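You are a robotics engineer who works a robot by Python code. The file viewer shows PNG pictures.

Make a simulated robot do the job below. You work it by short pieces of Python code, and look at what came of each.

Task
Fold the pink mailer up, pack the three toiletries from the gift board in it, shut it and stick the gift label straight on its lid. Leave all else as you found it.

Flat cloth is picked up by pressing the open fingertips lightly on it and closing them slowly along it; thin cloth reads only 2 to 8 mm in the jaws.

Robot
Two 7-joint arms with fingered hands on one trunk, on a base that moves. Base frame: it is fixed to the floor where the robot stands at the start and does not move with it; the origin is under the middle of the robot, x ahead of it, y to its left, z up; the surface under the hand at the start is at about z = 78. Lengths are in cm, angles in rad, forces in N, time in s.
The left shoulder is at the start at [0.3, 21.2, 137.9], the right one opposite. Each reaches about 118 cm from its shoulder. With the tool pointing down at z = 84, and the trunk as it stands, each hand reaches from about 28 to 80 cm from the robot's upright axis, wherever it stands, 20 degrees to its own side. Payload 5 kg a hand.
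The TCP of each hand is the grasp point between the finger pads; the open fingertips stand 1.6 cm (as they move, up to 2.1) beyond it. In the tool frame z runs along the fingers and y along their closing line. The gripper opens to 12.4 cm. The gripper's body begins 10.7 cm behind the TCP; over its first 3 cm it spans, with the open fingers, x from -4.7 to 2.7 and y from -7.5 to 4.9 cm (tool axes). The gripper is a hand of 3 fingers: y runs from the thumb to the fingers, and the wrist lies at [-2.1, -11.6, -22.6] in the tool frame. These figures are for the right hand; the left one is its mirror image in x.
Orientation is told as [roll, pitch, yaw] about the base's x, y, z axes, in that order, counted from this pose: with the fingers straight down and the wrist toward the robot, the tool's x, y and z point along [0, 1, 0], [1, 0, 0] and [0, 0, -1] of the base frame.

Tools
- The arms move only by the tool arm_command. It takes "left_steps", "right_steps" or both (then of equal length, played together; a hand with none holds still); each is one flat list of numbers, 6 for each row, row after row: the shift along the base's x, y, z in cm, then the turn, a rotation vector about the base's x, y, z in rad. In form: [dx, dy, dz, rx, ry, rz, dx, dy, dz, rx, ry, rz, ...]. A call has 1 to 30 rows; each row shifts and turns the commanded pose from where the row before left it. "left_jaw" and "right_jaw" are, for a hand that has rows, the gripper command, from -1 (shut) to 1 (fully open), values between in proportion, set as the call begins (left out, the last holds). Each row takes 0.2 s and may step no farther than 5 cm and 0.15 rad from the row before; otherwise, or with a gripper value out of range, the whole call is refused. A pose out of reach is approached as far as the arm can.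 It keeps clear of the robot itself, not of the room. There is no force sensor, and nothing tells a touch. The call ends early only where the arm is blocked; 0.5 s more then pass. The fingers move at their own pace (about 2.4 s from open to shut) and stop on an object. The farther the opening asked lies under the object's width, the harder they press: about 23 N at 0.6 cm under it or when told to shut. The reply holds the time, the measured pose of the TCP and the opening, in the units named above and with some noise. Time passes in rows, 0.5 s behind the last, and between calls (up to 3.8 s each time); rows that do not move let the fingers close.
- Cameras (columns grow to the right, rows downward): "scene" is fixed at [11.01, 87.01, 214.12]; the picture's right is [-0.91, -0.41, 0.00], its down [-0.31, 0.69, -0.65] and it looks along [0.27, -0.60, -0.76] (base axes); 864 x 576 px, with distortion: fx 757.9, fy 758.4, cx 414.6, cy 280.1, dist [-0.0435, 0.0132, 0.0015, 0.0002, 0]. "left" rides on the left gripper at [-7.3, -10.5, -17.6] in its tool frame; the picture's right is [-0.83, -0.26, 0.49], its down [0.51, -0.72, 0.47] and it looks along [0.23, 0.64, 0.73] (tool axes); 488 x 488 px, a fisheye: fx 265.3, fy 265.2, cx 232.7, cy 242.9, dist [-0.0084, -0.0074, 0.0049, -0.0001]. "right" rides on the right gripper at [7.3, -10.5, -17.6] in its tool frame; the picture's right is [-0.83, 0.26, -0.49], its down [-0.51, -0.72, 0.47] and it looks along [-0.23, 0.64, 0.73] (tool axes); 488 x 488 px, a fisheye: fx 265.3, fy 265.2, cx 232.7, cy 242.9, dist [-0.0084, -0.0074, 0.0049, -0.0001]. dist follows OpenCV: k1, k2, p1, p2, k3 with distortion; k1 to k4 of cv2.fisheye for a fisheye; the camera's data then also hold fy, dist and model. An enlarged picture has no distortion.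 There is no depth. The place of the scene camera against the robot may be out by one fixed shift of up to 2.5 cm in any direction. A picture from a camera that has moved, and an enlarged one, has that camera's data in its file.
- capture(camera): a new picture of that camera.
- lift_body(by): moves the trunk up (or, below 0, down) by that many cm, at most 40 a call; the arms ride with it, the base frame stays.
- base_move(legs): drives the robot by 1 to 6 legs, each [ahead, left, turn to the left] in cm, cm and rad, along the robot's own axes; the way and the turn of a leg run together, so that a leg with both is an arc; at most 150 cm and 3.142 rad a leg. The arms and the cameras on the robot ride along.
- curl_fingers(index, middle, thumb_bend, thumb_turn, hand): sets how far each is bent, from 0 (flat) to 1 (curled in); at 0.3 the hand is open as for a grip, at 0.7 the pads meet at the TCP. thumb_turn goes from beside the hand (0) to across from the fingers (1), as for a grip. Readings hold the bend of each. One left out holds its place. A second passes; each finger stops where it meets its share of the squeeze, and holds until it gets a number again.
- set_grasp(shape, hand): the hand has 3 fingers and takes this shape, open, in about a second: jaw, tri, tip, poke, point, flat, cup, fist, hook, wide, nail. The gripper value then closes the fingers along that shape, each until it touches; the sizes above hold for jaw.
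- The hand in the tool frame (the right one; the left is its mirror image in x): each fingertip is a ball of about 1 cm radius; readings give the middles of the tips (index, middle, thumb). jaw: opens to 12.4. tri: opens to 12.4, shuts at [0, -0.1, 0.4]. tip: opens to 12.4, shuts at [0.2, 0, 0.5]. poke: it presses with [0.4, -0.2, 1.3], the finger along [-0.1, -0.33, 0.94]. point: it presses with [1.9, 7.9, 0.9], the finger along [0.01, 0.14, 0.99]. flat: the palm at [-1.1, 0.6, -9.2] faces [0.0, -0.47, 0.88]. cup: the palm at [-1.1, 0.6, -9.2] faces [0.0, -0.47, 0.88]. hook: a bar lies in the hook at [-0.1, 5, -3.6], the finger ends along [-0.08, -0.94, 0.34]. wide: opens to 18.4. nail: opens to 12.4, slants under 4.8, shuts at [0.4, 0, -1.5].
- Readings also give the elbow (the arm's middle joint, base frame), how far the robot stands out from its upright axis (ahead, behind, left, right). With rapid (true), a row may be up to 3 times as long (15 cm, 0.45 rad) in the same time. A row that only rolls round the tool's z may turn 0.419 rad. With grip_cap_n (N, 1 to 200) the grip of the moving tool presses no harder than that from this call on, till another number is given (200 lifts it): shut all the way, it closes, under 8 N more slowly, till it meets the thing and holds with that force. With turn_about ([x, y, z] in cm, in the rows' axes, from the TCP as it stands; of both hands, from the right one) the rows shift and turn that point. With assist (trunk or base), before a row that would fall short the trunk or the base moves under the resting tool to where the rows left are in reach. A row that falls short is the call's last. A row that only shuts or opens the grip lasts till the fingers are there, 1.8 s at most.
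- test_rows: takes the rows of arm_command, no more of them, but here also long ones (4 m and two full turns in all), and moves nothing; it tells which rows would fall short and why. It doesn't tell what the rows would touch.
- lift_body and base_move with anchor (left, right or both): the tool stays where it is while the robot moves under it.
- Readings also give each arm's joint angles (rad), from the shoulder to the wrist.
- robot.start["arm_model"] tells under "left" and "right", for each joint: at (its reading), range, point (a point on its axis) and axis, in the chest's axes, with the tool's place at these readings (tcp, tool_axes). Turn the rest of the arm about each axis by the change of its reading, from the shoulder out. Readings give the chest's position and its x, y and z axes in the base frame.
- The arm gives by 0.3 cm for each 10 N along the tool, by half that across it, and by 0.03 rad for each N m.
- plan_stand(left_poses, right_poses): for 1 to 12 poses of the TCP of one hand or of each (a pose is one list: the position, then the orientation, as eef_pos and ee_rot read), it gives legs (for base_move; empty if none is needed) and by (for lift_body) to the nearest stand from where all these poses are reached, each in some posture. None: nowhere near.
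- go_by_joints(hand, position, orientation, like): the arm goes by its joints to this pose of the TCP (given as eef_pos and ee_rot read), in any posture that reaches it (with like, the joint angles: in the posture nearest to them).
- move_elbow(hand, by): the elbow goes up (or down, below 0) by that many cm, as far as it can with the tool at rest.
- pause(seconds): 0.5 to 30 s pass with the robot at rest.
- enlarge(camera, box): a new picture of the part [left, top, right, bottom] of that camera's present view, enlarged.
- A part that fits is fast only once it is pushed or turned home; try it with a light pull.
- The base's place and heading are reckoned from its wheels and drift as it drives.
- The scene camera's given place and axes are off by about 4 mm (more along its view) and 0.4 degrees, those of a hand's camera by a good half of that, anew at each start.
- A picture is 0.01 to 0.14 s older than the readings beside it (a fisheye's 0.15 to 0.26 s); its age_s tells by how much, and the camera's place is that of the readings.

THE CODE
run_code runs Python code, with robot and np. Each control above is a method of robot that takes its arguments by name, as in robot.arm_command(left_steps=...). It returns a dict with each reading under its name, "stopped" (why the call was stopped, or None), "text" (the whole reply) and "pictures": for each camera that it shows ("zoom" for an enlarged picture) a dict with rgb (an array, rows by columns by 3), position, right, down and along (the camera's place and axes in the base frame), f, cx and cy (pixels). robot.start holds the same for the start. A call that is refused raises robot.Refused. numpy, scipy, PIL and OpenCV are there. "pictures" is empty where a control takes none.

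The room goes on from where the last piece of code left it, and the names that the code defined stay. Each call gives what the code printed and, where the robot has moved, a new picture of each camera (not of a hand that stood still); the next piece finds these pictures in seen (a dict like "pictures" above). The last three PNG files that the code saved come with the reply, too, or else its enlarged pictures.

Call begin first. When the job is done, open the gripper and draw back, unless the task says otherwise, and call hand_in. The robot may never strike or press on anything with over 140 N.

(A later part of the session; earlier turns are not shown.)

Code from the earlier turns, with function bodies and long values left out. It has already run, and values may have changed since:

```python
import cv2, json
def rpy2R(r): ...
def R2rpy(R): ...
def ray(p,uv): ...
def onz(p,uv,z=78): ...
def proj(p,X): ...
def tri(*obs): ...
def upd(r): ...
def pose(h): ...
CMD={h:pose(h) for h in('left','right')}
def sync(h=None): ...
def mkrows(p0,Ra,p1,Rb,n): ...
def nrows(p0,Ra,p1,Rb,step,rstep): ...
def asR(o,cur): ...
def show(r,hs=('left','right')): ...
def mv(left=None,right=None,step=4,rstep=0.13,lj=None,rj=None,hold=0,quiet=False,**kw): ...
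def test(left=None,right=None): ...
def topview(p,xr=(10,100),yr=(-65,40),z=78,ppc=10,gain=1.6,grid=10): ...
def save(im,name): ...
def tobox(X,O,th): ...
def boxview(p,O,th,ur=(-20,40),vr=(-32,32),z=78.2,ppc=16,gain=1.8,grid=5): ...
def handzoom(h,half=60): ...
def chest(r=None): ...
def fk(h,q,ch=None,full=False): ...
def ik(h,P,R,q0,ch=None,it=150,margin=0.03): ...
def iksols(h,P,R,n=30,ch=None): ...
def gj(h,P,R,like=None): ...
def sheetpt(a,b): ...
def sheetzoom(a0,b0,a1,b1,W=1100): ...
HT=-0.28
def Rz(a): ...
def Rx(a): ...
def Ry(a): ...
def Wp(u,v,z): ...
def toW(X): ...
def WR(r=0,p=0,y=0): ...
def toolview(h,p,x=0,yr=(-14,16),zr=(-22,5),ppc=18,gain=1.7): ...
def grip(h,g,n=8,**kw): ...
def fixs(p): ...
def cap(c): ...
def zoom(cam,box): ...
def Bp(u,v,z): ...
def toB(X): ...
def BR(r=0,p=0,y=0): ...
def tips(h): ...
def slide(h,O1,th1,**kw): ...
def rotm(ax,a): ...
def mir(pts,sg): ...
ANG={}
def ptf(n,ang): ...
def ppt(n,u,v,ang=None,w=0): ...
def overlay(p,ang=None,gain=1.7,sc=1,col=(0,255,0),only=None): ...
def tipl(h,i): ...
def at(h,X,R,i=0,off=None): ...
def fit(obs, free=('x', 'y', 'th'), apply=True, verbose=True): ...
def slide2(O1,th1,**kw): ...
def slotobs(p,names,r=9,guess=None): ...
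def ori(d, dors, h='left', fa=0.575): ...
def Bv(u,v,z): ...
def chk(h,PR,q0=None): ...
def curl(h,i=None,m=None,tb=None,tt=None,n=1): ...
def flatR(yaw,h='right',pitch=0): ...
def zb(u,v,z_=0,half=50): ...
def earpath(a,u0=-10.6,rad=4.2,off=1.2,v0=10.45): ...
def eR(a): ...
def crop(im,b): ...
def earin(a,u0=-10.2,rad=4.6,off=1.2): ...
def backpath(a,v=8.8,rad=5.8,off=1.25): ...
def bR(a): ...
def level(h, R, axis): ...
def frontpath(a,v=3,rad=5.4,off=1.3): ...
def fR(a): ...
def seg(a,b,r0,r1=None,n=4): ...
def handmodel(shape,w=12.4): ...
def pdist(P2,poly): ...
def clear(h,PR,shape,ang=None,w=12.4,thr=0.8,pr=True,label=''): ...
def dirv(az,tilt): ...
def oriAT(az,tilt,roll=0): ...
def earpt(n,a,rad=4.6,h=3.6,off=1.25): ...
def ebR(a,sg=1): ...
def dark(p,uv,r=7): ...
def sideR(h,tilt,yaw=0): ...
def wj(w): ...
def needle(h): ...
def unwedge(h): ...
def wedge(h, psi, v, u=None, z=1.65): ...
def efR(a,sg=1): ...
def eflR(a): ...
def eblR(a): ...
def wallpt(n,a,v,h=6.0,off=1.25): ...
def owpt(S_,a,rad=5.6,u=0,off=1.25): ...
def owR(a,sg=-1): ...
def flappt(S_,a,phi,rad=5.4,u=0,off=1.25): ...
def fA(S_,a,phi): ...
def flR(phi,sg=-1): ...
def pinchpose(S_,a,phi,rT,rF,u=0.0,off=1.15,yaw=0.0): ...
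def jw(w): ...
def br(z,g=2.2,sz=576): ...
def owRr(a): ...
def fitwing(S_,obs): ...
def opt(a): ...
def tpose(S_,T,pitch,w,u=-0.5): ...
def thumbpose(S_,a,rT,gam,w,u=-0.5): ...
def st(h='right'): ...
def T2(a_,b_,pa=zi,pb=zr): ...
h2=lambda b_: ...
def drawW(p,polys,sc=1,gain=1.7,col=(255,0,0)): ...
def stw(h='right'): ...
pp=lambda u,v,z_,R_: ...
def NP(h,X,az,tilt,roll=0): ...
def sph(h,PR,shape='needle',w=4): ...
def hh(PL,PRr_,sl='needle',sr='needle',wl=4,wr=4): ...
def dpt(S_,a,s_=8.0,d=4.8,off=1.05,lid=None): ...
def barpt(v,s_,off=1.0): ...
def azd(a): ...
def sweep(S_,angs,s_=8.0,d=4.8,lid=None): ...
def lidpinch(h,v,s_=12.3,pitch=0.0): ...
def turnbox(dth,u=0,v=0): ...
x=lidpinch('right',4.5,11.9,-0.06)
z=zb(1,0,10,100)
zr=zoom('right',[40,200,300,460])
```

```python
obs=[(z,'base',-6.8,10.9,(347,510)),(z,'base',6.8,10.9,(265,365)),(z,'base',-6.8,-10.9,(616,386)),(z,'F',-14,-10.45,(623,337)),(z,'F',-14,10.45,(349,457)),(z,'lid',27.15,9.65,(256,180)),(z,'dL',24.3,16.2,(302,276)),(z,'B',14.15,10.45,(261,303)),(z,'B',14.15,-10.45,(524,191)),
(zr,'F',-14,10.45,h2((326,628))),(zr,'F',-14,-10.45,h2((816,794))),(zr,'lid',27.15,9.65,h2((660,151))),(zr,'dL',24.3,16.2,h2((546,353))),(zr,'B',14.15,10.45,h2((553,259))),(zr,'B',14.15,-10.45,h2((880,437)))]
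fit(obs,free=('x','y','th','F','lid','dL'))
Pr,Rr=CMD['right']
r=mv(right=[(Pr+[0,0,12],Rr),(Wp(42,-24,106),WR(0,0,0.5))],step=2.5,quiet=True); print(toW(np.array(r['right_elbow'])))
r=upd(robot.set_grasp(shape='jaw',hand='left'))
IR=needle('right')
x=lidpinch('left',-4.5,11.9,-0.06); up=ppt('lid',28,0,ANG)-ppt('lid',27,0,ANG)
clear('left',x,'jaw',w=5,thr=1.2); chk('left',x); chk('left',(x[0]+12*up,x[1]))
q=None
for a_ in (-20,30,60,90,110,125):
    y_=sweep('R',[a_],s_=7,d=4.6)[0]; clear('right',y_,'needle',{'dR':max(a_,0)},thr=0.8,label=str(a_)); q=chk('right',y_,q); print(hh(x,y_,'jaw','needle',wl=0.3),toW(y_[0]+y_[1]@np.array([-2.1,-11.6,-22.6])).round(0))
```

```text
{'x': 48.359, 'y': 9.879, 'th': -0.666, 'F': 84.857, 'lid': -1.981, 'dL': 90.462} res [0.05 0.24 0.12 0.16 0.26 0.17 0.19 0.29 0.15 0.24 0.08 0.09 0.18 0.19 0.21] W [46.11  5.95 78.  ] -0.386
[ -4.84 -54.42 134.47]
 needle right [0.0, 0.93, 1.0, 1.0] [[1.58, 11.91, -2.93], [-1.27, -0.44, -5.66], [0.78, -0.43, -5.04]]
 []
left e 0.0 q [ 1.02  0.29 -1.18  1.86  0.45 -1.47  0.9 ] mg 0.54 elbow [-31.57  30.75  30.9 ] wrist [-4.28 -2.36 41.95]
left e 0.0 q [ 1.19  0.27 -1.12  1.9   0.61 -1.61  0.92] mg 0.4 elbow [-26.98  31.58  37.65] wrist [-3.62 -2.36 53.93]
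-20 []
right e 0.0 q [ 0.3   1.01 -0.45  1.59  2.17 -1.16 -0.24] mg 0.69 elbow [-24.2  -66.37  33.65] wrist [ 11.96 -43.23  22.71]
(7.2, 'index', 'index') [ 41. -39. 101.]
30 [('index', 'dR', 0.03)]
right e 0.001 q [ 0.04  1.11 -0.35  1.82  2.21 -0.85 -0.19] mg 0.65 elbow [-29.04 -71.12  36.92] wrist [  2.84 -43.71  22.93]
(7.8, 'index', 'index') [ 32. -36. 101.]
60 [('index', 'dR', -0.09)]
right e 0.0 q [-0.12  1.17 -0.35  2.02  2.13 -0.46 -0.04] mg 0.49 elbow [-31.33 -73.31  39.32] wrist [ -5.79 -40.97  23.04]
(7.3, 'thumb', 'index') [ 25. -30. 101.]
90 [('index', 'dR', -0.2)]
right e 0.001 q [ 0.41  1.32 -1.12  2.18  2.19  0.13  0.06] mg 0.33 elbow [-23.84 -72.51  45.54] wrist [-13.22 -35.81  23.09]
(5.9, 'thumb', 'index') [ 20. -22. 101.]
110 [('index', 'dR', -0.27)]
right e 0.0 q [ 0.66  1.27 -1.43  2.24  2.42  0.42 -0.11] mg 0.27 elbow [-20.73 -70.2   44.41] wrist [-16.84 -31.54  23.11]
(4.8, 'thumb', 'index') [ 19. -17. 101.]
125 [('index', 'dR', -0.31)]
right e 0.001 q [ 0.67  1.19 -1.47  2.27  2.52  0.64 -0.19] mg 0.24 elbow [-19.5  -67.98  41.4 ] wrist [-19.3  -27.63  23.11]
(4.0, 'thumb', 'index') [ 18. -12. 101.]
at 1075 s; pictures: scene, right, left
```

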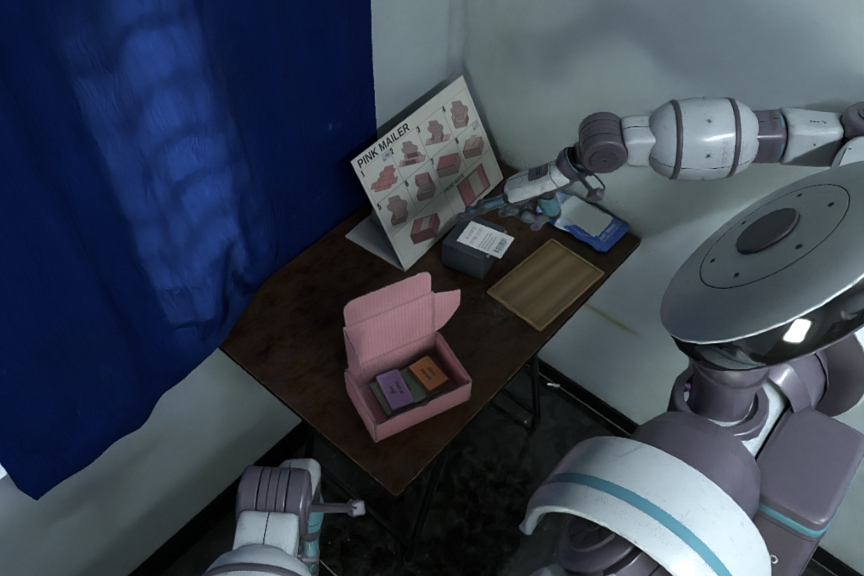

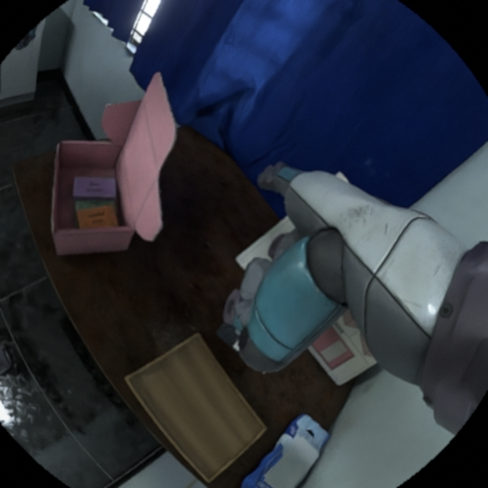

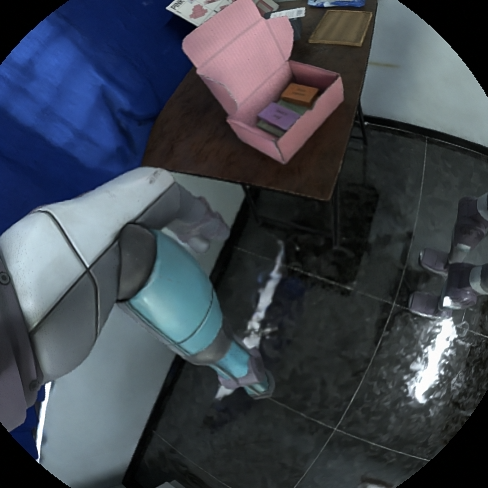

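```python
r=upd(robot.move_elbow(hand='right',by=-22)); print(toW(np.array(r['right_elbow'])))
way=[(Bp(-6,24,32),BR(0,-0.1,-0.2)),(x[0]+12*up,x[1]),x]
r=test(left=way)
if 'every row' in r['text']:
    r=mv(left=way[:2],lj=jw(5.5),step=3,hold=2,quiet=True)
    r=mv(left=way[2],step=1.5,hold=2,quiet=True); st('left'); print(toW(np.array(r['left_elbow'])))
    zr=zoom('right',[40,20,260,270]); save(overlay(zr,ANG,gain=1.4,sc=2,only=('base','lid','dL','dR','tuck')),'b.png')
    zl=zoom('left',[120,170,440,460]); save(overlay(zl,ANG,gain=1.4,sc=2,only=('base','lid','dL','dR','tuck')),'c.png')
```

```text
[ -5.39 -48.1  113.48]
every row is in reach
left fingertips at the last pose, as now bent (base frame): [[56.5, -3.5, 97.2], [58.1, -1.6, 97.1], [45.7, 6.1, 97.3]]
5.51 [0.52, 0.52, 0.52, 1.0] [ 7.51 -4.76 19.53] [array([11.24, -5.7 , 19.05]), array([11.22, -3.14, 19.01]), array([ 3.7 , -4.78, 19.1 ])]
[ 29.9   46.98 111.38]
at 1084 s; pictures: scene, left, b.png, c.png
```

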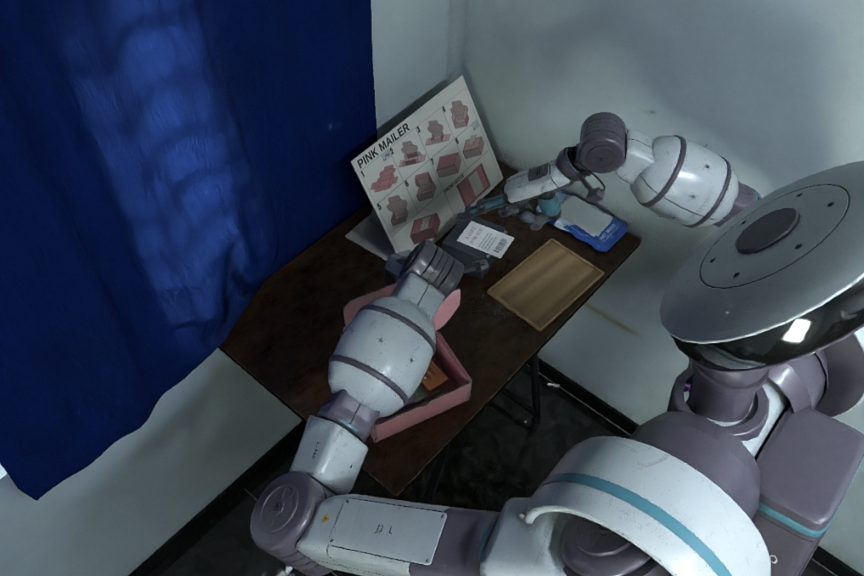

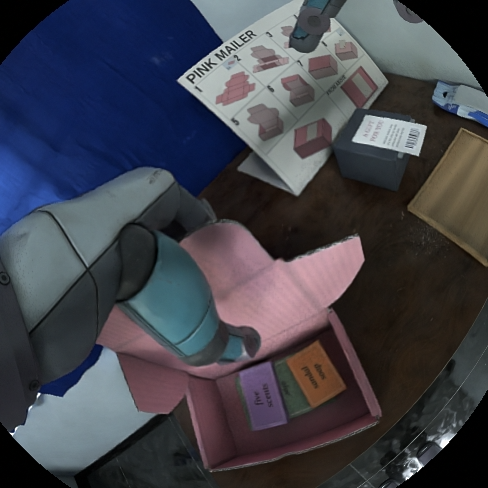

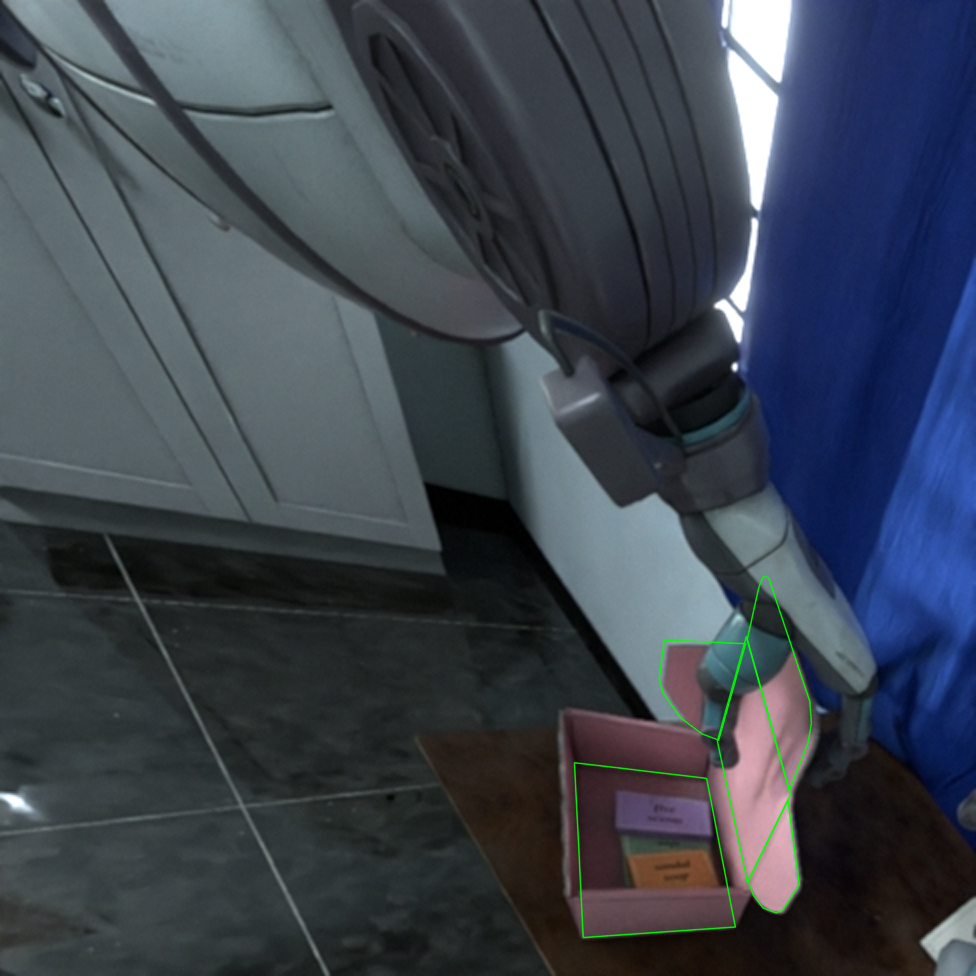

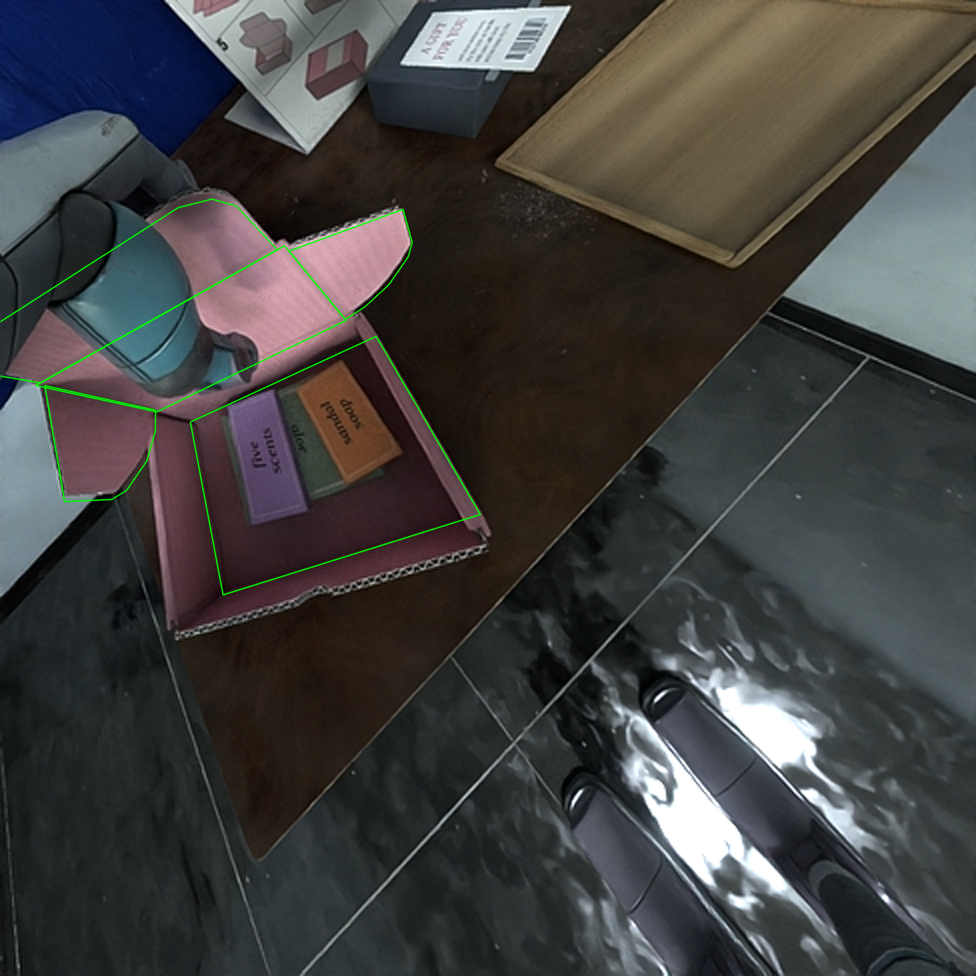

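```python
r=mv(left=x,lj=-1,hold=8,quiet=True); st('left')
ANG['lid']=-4.2; x=lidpinch('left',-4.5,11.9,-0.06); up=ppt('lid',28,0,ANG)-ppt('lid',27,0,ANG)
r=mv(left=[x,(x[0]-0.6*up,x[1])],step=0.2,hold=2,quiet=True); st('left')
wr=[NP('right',Bp(12,-26,22),75,30,40),NP('right',Bp(11,-21,15),85,20,70)]+sweep('R',(-20,),s_=7,d=4.8)
r=test(right=wr)
if 'every row' in r['text']:
    r=mv(right=wr,step=2,rstep=0.1,hold=1,quiet=True); st('right'); print(toW(np.array(r['right_elbow'])))
    r=mv(right=sweep('R',(-10,0,12,24,36,48,60),s_=7,d=4.8),step=0.5,rstep=0.05,hold=1,quiet=True); st('right'); print(toW(np.array(r['right_elbow'])))
    zl=zoom('left',[200,190,440,430]); save(overlay(zl,{**ANG,'dR':60},gain=1.4,sc=2,only=('base','lid','dL','dR','tuck')),'c.png')
```

```text
0.03 [0.7, 0.7, 0.7, 1.0] [ 7.52 -4.76 19.48] [array([ 8.35, -5.58, 19.06]), array([ 8.43, -3.26, 18.95]), array([ 6.6 , -4.76, 19.25])]
0.03 [0.7, 0.7, 0.7, 1.0] [ 7.99 -4.69 19.41] [array([ 8.81, -5.55, 19.02]), array([ 8.88, -3.19, 18.85]), array([ 7.06, -4.68, 19.2 ])]
every row is in reach
right fingertips at the last pose, as now bent (base frame): [[47.7, -7.6, 92.5], [36.8, -14.5, 92.5], [36.5, -13.0, 94.0]]
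10.95 [0.0, 0.93, 1.0, 1.0] [  1.46 -22.82  13.11] [array([ 10.19, -14.15,  14.64]), array([  5.85, -26.33,  14.6 ]), array([  4.75, -25.32,  16.13])]
[ -3.01 -38.06 101.7 ]
11.07 [0.0, 0.93, 1.0, 1.0] [ -7.5  -17.97  13.69] [array([  4.25, -13.87,  14.67]), array([ -4.86, -22.93,  15.19]), array([ -5.47, -21.56,  16.72])]
[-18.84 -34.63 100.1 ]
at 1099 s; pictures: scene, right, left, c.png
```

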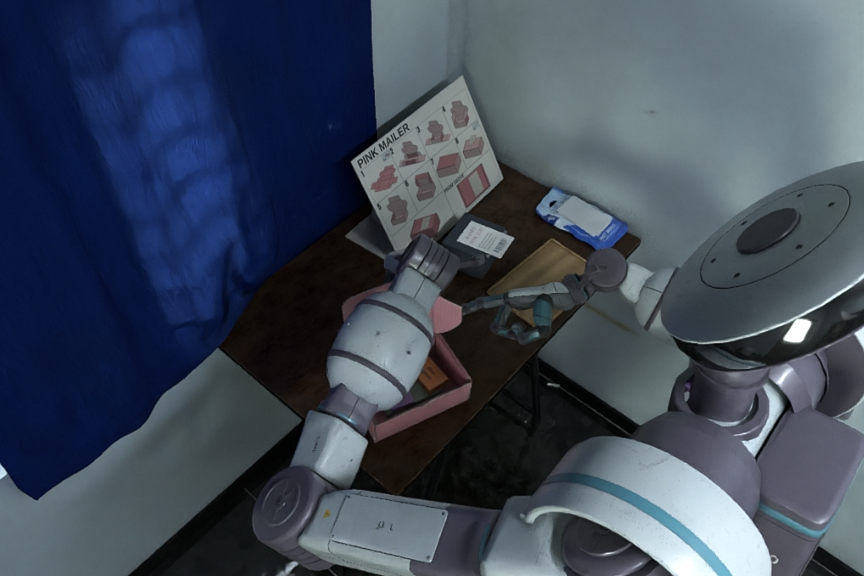

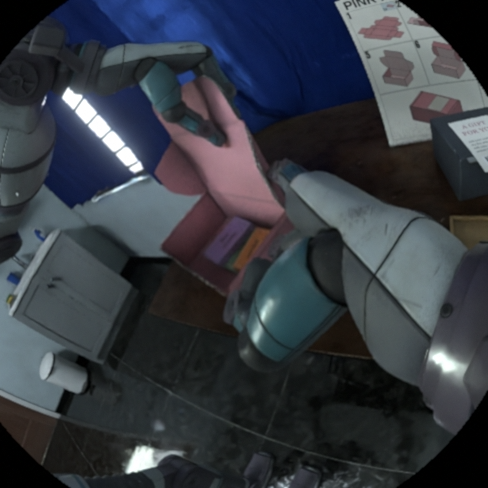

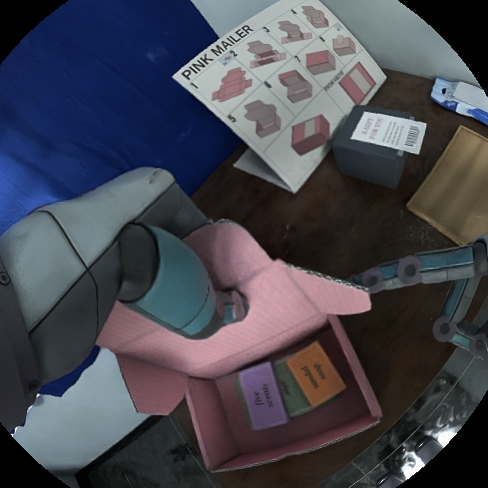

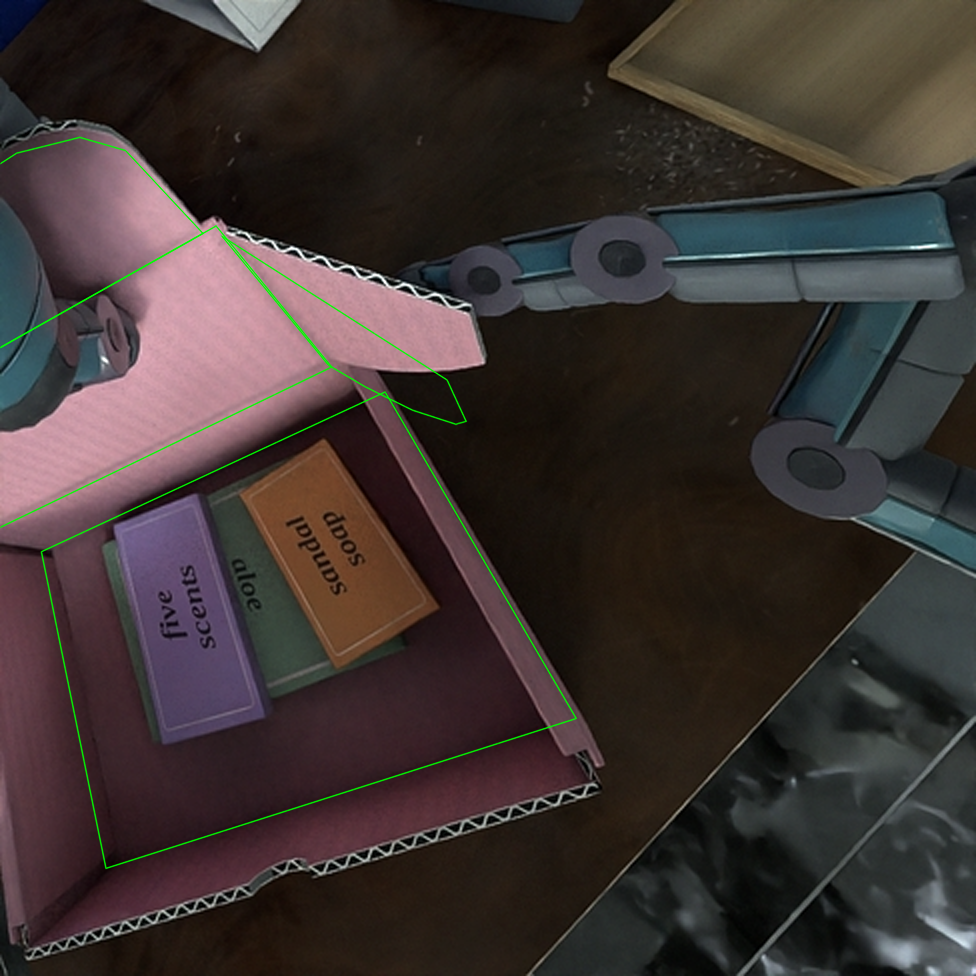

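```python
r=mv(right=sweep('R',(70,80,90,100,110,118),s_=7,d=4.6),step=0.5,rstep=0.05,hold=2,quiet=True); st('right'); print(toW(np.array(r['right_elbow'])))
zl=zoom('left',[200,190,440,430]); save(overlay(zl,{**ANG,'dR':110},gain=1.4,sc=2,only=('base','lid','dL','dR','tuck')),'c.png')
```

```text
11.11 [0.0, 0.93, 1.0, 1.0] [-9.37 -7.99 13.61] [array([ 2.98, -9.02, 15.39]), array([ -9.19, -13.6 ,  15.14]), array([ -9.13, -12.09,  16.66])]
[-25.45 -19.53  94.14]
at 1107 s; pictures: scene, right, c.png
```

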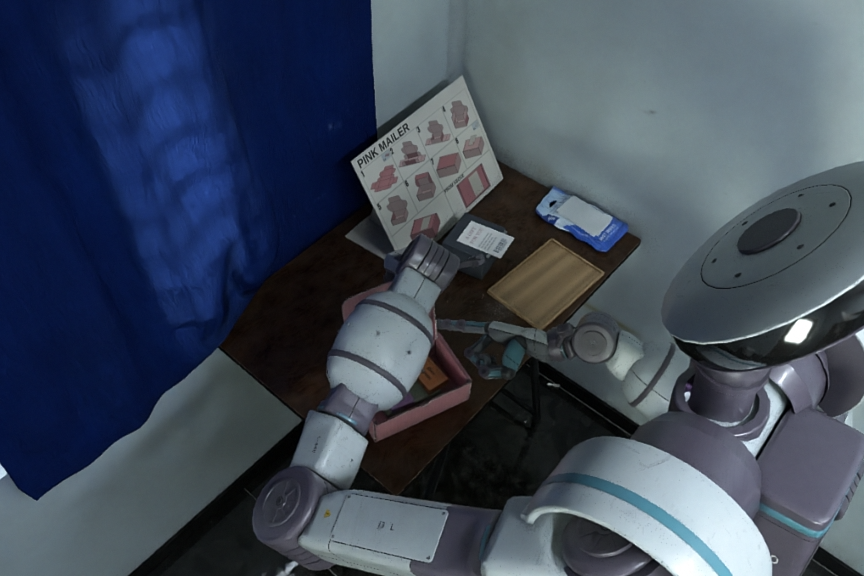

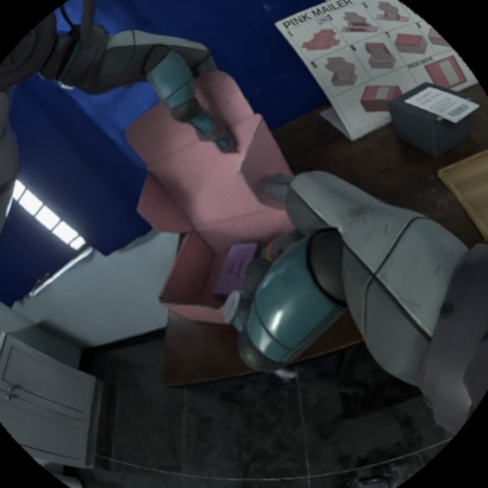

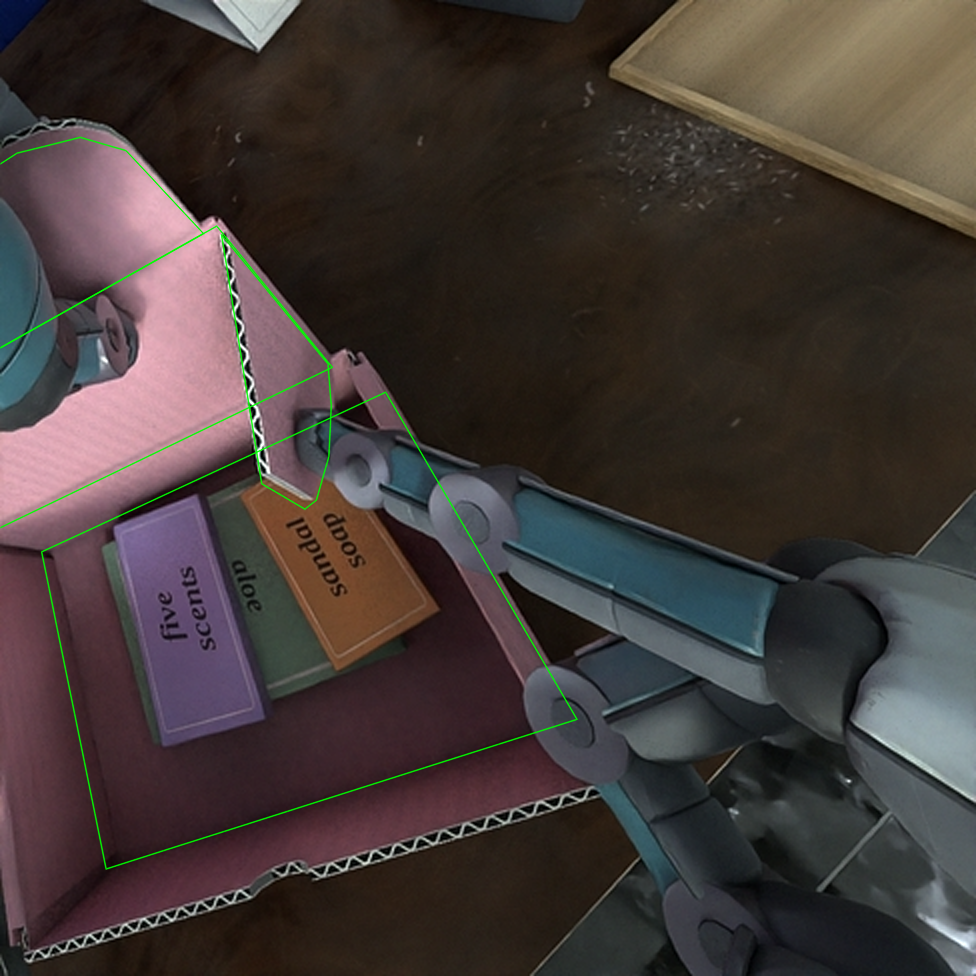

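```python
r=mv(right=sweep('R',(123,129),s_=7,d=4.6),step=0.5,rstep=0.05,hold=2,quiet=True); st('right')
zl=zoom('left',[220,220,380,380]); save(overlay(zl,{**ANG,'dR':120},gain=1.4,sc=1.5,only=('base','lid','dL','dR','tuck')),'b.png')
r=mv(right=sweep('R',(115,100,85,70,60),s_=7,d=4.6),step=0.8,rstep=0.08,hold=4,quiet=True); st('right')
zl=zoom('left',[220,220,380,380]); save(overlay(zl,{**ANG,'dR':85},gain=1.4,sc=2,only=('lid','dR','iR','oR')),'c.png')
```

```text
10.86 [0.01, 0.93, 1.0, 1.0] [-8.74 -5.99 13.74] [array([ 3.21, -7.6 , 15.82]), array([ -9.12, -11.6 ,  15.23]), array([ -8.92, -10.12,  16.76])]
10.93 [0.0, 0.93, 1.0, 1.0] [ -7.32 -17.82  13.62] [array([  4.19, -13.37,  15.29]), array([ -4.68, -22.77,  15.16]), array([ -5.3 , -21.4 ,  16.68])]
at 1114 s; pictures: scene, right, b.png, c.png
```

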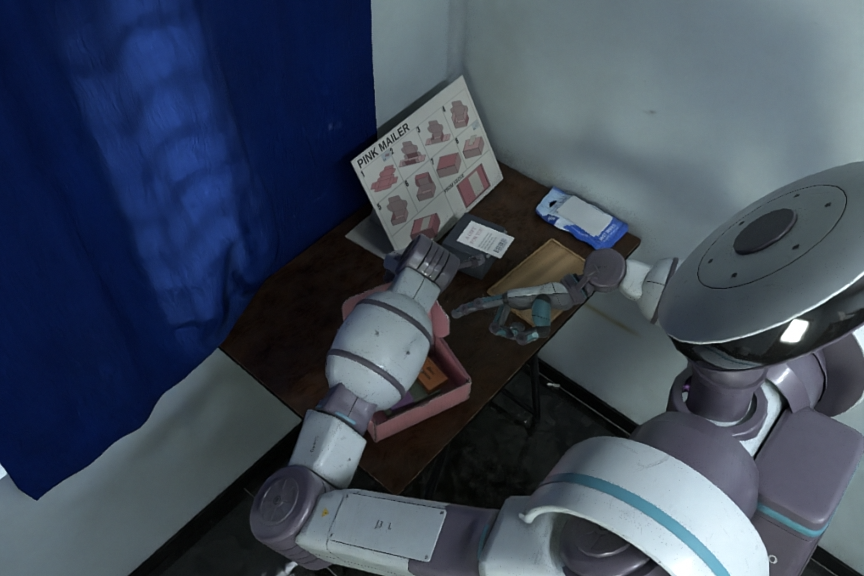

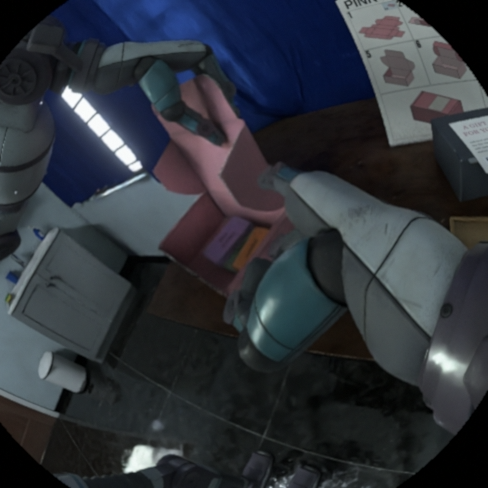

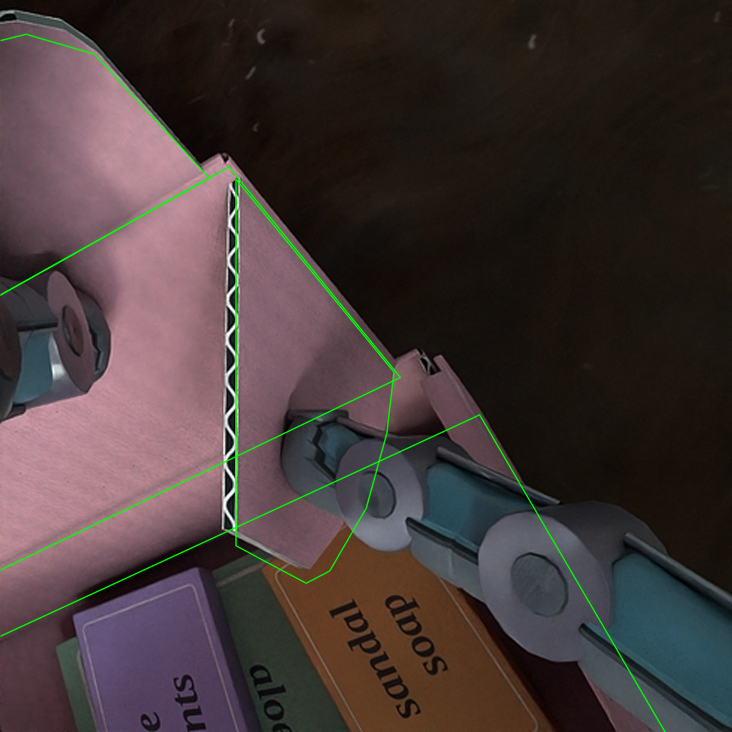

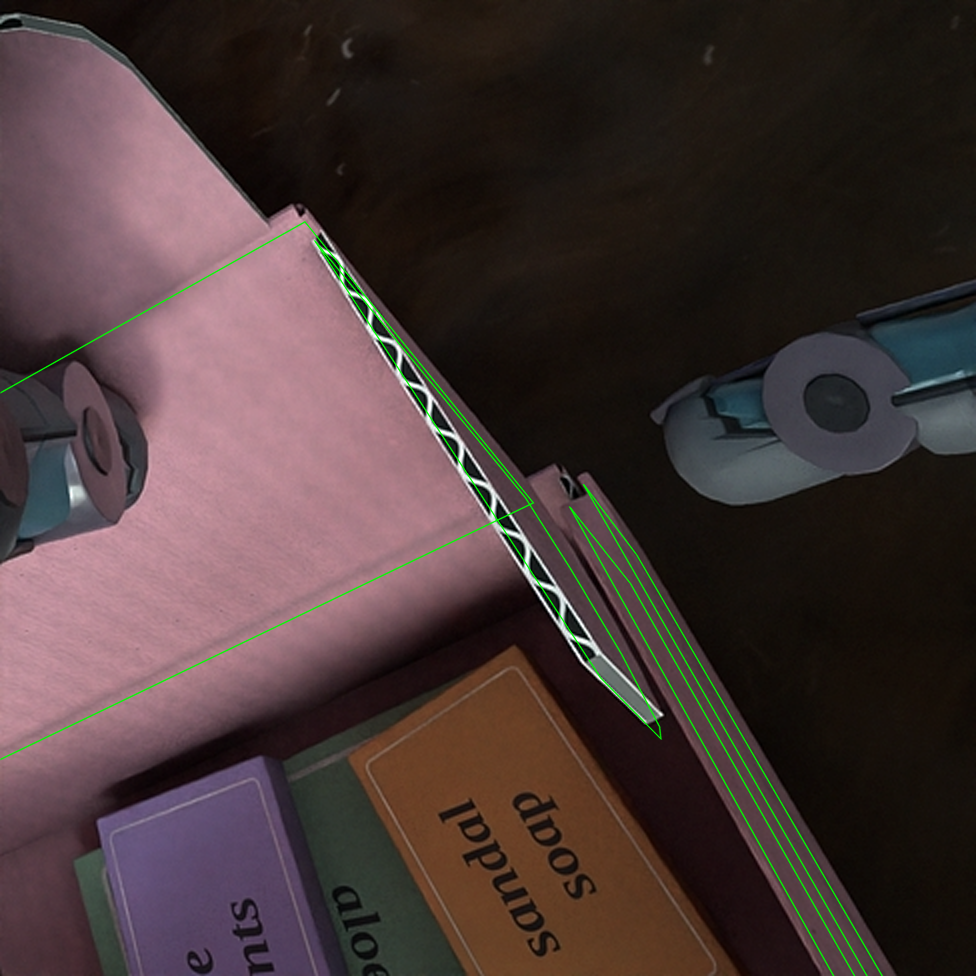

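```python
ANG['dR']=85.0
def tuckpose(beta,lid=-6.0,v=2.0,rr=5.5,k=0.78,press=0.0):
    A_={**ANG,'lid':lid,'tuck':beta}
    X_=ppt('tuck',27.15+rr,v,A_,0.12); lam=90-A_['B']-lid; at_=beta-lam
    R_=BR(0,-np.radians(k*at_+3),0)
    ch=X_-ppt('lid',14.15,v,A_,0.12); ch/=np.linalg.norm(ch)
    return (X_-0.45*R_[:,2]-press*ch,R_),A_
hold=(Bp(-4.0,-10.5,5.4),BR(0,0,np.pi/2))
clear('right',hold,'jaw',w=3.4,thr=1.5); chk('right',hold)
q=None
for b_,l_ in ((0,-6),(20,-8),(40,-10),(60,-10),(80,-10),(95,-10),(110,-10)):
    y_,A_=tuckpose(b_,l_); clear('left',y_,'jaw',A_,w=0.3,thr=0.8,label=f'{b_} {toB(y_[0]).round(1)}'); q=chk('left',y_,q); print(hh(y_,hold,'jaw','jaw',wl=0.3,wr=0.8))
```

```text
[('palm', 'dR', 1.33), ('index', 'F', 1.11), ('index', 'iR', 1.23), ('middle', 'iR', 1.26), ('thumb', 'oR', 1.36)]
right e 0.0 q [ 0.3   0.79 -0.52  2.02  1.1  -1.13 -0.57] mg 0.49 elbow [-25.65 -59.38  25.43] wrist [ -1.86 -22.08  27.95]
0 [ 9.1  2.  26.4] [('index', 'tuck', -0.12), ('middle', 'tuck', -0.12), ('thumb', 'tuck', 0.24)]
left e 0.0 q [ 1.19  0.39 -1.16  1.85  0.67 -1.48  0.86] mg 0.52 elbow [-30.2   35.8   37.84] wrist [-1.47  4.14 49.43]
(14.8, 'thumb', 'palm')
20 [ 7.7  2.  26.2] [('index', 'tuck', -0.14), ('middle', 'tuck', -0.13), ('thumb', 'tuck', 0.25)]
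left e 0.001 q [ 1.1   0.47 -1.19  2.01  0.41 -1.36  0.96] mg 0.5 elbow [-34.49  38.13  35.38] wrist [-8.14  4.14 46.02]
(13.8, 'thumb', 'palm')
40 [ 6.4  2.  25.5] [('index', 'tuck', -0.16), ('middle', 'tuck', -0.15), ('thumb', 'tuck', 0.25)]
left e 0.0 q [ 0.99  0.54 -1.22  2.11  0.08 -1.22  1.07] mg 0.4 elbow [-39.26  39.27  32.18] wrist [-13.71   4.14  40.86]
(12.7, 'thumb', 'palm')
60 [ 4.9  2.  24.2] [('index', 'tuck', -0.18), ('middle', 'tuck', -0.18), ('thumb', 'tuck', 0.25)]
left e 0.0 q [ 0.83  0.59 -1.24  2.15 -0.37 -1.05  1.23] mg 0.37 elbow [-45.34  39.06  27.92] wrist [-18.67   4.14  33.58]
(11.0, 'thumb', 'palm')
80 [ 3.8  2.  22.4] [('index', 'tuck', -0.22), ('middle', 'tuck', -0.22), ('thumb', 'tuck', 0.23)]
left e 0.0 q [ 0.64  0.59 -1.21  2.07 -0.9  -0.88  1.49] mg 0.44 elbow [-51.24  36.81  23.51] wrist [-21.36   4.14  25.16]
(9.2, 'thumb', 'palm')
95 [ 3.5  2.  21. ] [('index', 'tuck', -0.25), ('middle', 'tuck', -0.25), ('thumb', 'tuck', 0.22)]
left e 0.0 q [ 0.53  0.56 -1.17  1.96 -1.36 -0.82  1.81] mg 0.56 elbow [-54.17  34.24  20.82] wrist [-21.74   4.14  18.51]
(7.2, 'thumb', 'index')
110 [ 3.5  2.  19.4] [('index', 'tuck', -0.28), ('middle', 'tuck', -0.28), ('thumb', 'tuck', 0.2)]
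left e 0.0 q [ 0.5   0.51 -1.18  1.8  -1.76 -0.91  2.14] mg 0.71 elbow [-54.16  32.16  19.44] wrist [-20.68   4.14  11.93]
(5.8, 'thumb', 'index')
at 1114 s; pictures: none, as the robot has not moved
```

```python
r=mv(right=[NP('right',Bp(1,-22,16),62,25,50),(Bp(-7,-24,17),BR(0,0,1.3))],step=2.5,rstep=0.12,quiet=True)
r=upd(robot.set_grasp(shape='jaw',hand='right')); robot.pause(seconds=1.5)
hold=(Bp(-4.1,-10.3,5.3),BR(0,0,np.pi/2))
r=mv(right=[(Bp(-7,-24,17),BR(0,0,1.3))],rj=jw(3.4),hold=6,quiet=True)
r=mv(right=[(Bp(-5,-11,13),hold[1]),(Bp(-4.1,-10.3,10),hold[1])],step=2,hold=1,quiet=True); st('right')
r=mv(right=hold,step=1.0,hold=1,quiet=True); st('right')
zl=zoom('left',[220,230,460,470]); save(overlay(zl,ANG,gain=1.4,sc=2,only=('base','lid','dR','F','oR','iR')),'c.png')
```

```text
3.42 [0.59, 0.59, 0.59, 1.0] [ -4.26 -10.51  10.01] [array([-5.09, -7.97,  9.49]), array([-2.83, -7.94,  9.46]), array([ -4.23, -13.26,   9.68])]
3.42 [0.59, 0.59, 0.59, 1.0] [ -4.12 -10.59   5.45] [array([-4.94, -8.04,  4.93]), array([-2.68, -8.02,  4.9 ]), array([ -4.09, -13.34,   5.12])]
at 1127 s; pictures: scene, right, c.png
```

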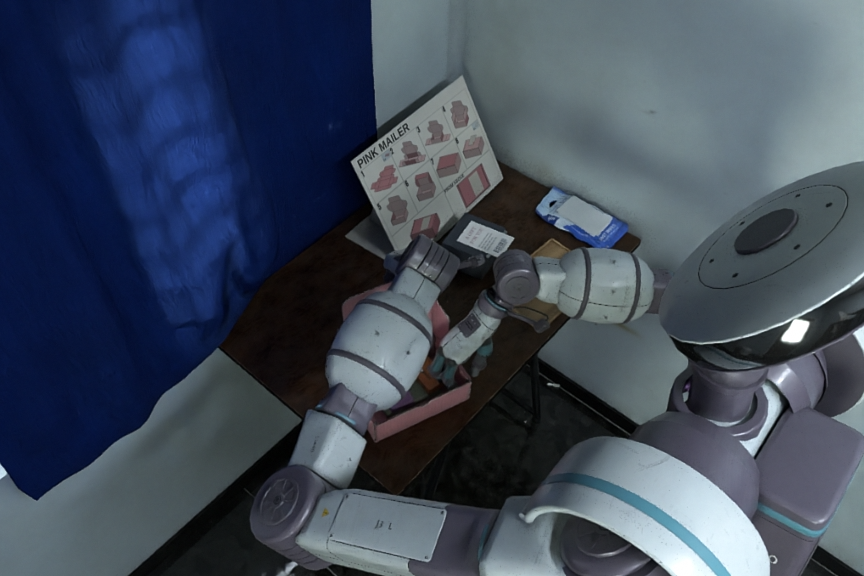

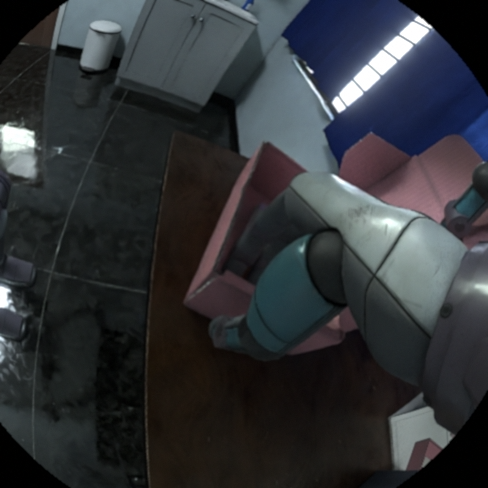

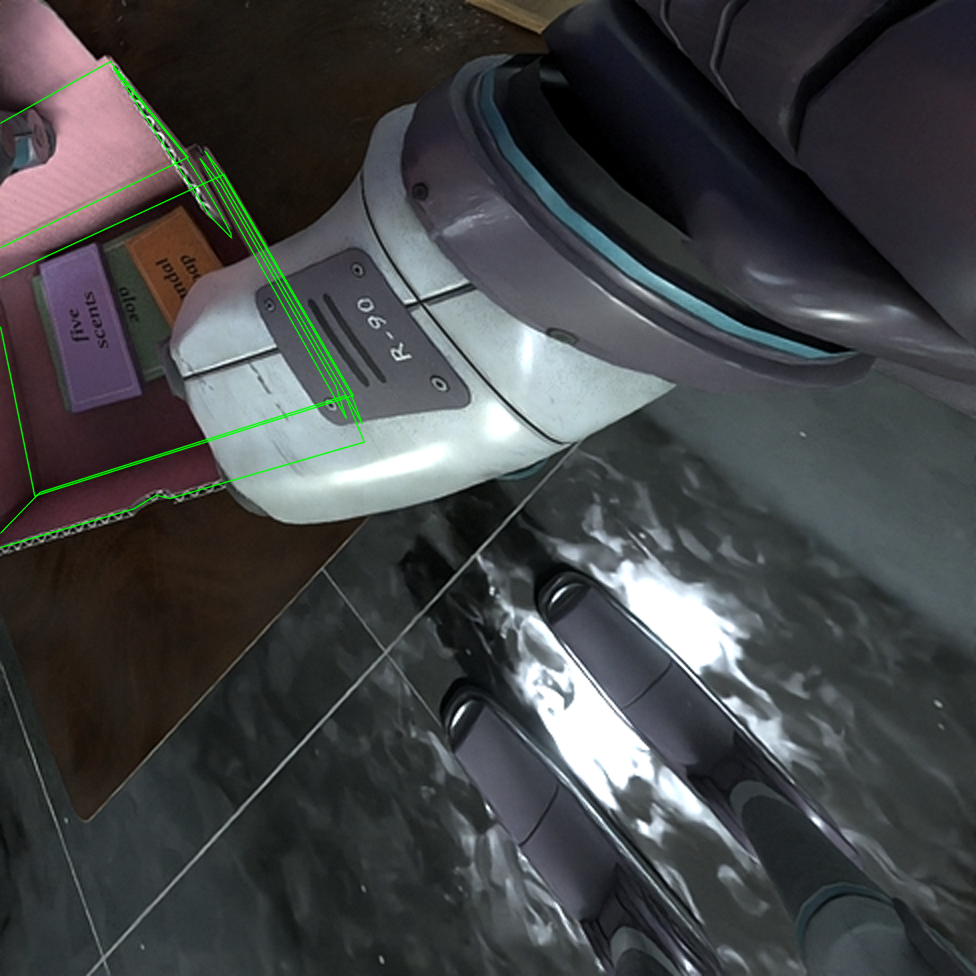

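```python
r=mv(right=hold,rj=jw(0.3),hold=6,quiet=True); st('right')
r=mv(right=(hold[0]-[0,0,0.5],hold[1]),step=0.2,hold=1,quiet=True); st('right')
x=lidpinch('left',-4.5,11.9,-0.06)
r=mv(left=x,step=0.3,quiet=True); r=mv(left=x,lj=jw(3.5),hold=5,quiet=True)
y_,A_=tuckpose(0,-4.5)
r=mv(left=[(x[0]+[0,0,6.5],x[1]),y_],step=1.5,hold=2,quiet=True); st('left')
ANG['tuck']=0.0
zl=zoom('left',[130,200,390,460]); save(overlay(zl,ANG,gain=1.4,sc=2,only=('base','lid','dR','dL','tuck')),'c.png')
```

```text
0.66 [0.69, 0.69, 0.67, 1.0] [ -4.13 -10.64   5.5 ] [array([-4.89, -9.52,  5.04]), array([-2.67, -9.47,  5.  ]), array([ -4.07, -12.04,   5.26])]
0.8 [0.7, 0.69, 0.67, 1.0] [ -4.17 -10.63   5.35] [array([-5.01, -9.65,  5.02]), array([-2.65, -9.57,  4.98]), array([ -4.16, -11.98,   5.1 ])]
3.47 [0.59, 0.59, 0.58, 1.0] [ 8.69  1.73 26.43] [array([11.24,  0.94, 25.8 ]), array([11.4 ,  3.17, 25.83]), array([ 5.95,  1.83, 26.27])]
at 1140 s; pictures: scene, right, left, c.png
```

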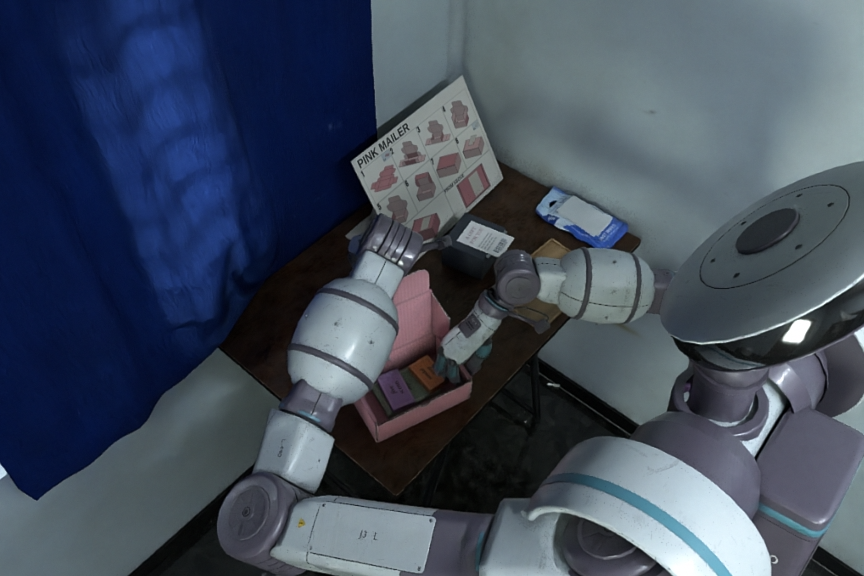

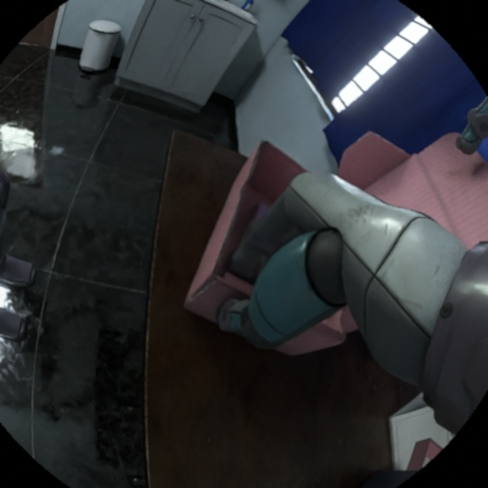

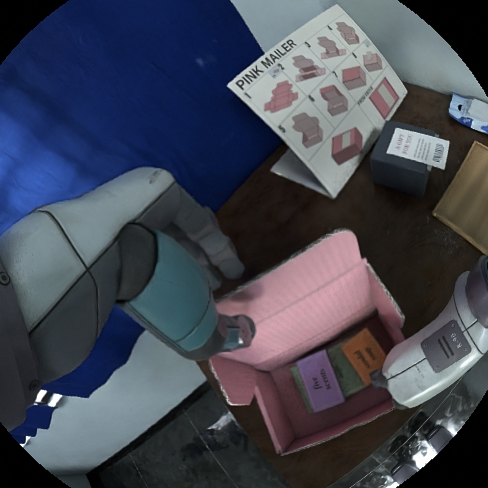

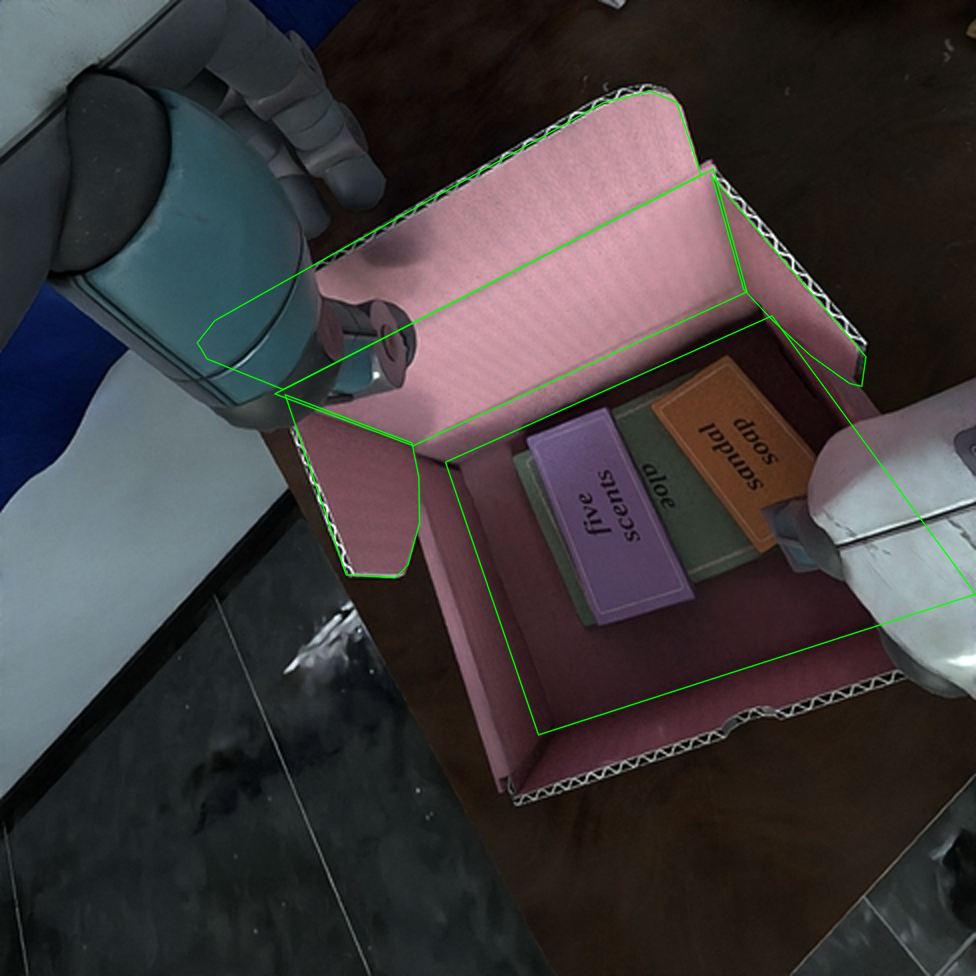

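```python
y0,_=tuckpose(0,-4.5,rr=5.3)
r=mv(left=y0,hold=1,quiet=True); r=mv(left=y0,lj=-1,hold=7,quiet=True); st('left')
W1=[tuckpose(b_,l_,rr=5.3,press=p_)[0] for b_,l_,p_ in ((10,-3.5,0.0),(18,-3.5,0.25),(26,-4.5,0.4),(35,-6,0.45))]
r=mv(left=W1,step=0.4,rstep=0.05,hold=2,quiet=True); st('left'); print(toB(W1[-1][0]).round(2)); st('right')
A_={**ANG,'lid':-6,'tuck':35}
zl=zoom('left',[130,200,390,460]); save(overlay(zl,A_,gain=1.4,sc=1.5,only=('base','lid','dR','dL','tuck')),'c.png')
zr=zoom('right',[308,70,488,250]); save(overlay(zr,A_,gain=1.6,sc=1.5,only=('base','lid','dR','dL','tuck')),'b.png')
z=zb(5,0,16,70); save(overlay(z,A_,gain=1.4,only=('base','lid','dR','dL','tuck')),'a.png')
```

```text
0.0 [0.7, 0.71, 0.69, 1.0] [ 8.66  1.93 26.22] [array([ 9.07,  0.78, 25.64]), array([ 9.24,  3.45, 25.75]), array([ 7.46,  1.85, 25.97])]
0.0 [0.69, 0.7, 0.69, 1.0] [ 5.9   1.82 26.04] [array([ 6.78,  1.02, 25.77]), array([ 6.85,  3.35, 25.96]), array([ 5.3 ,  1.67, 25.39])]
[ 5.74  2.   25.06]
0.7 [0.7, 0.69, 0.67, 1.0] [ -3.97 -10.59   5.24] [array([-4.69, -9.5 ,  4.73]), array([-2.34, -9.41,  4.76]), array([ -3.96, -11.96,   4.9 ])]
at 1146 s; pictures: scene, left, c.png, b.png, a.png
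```

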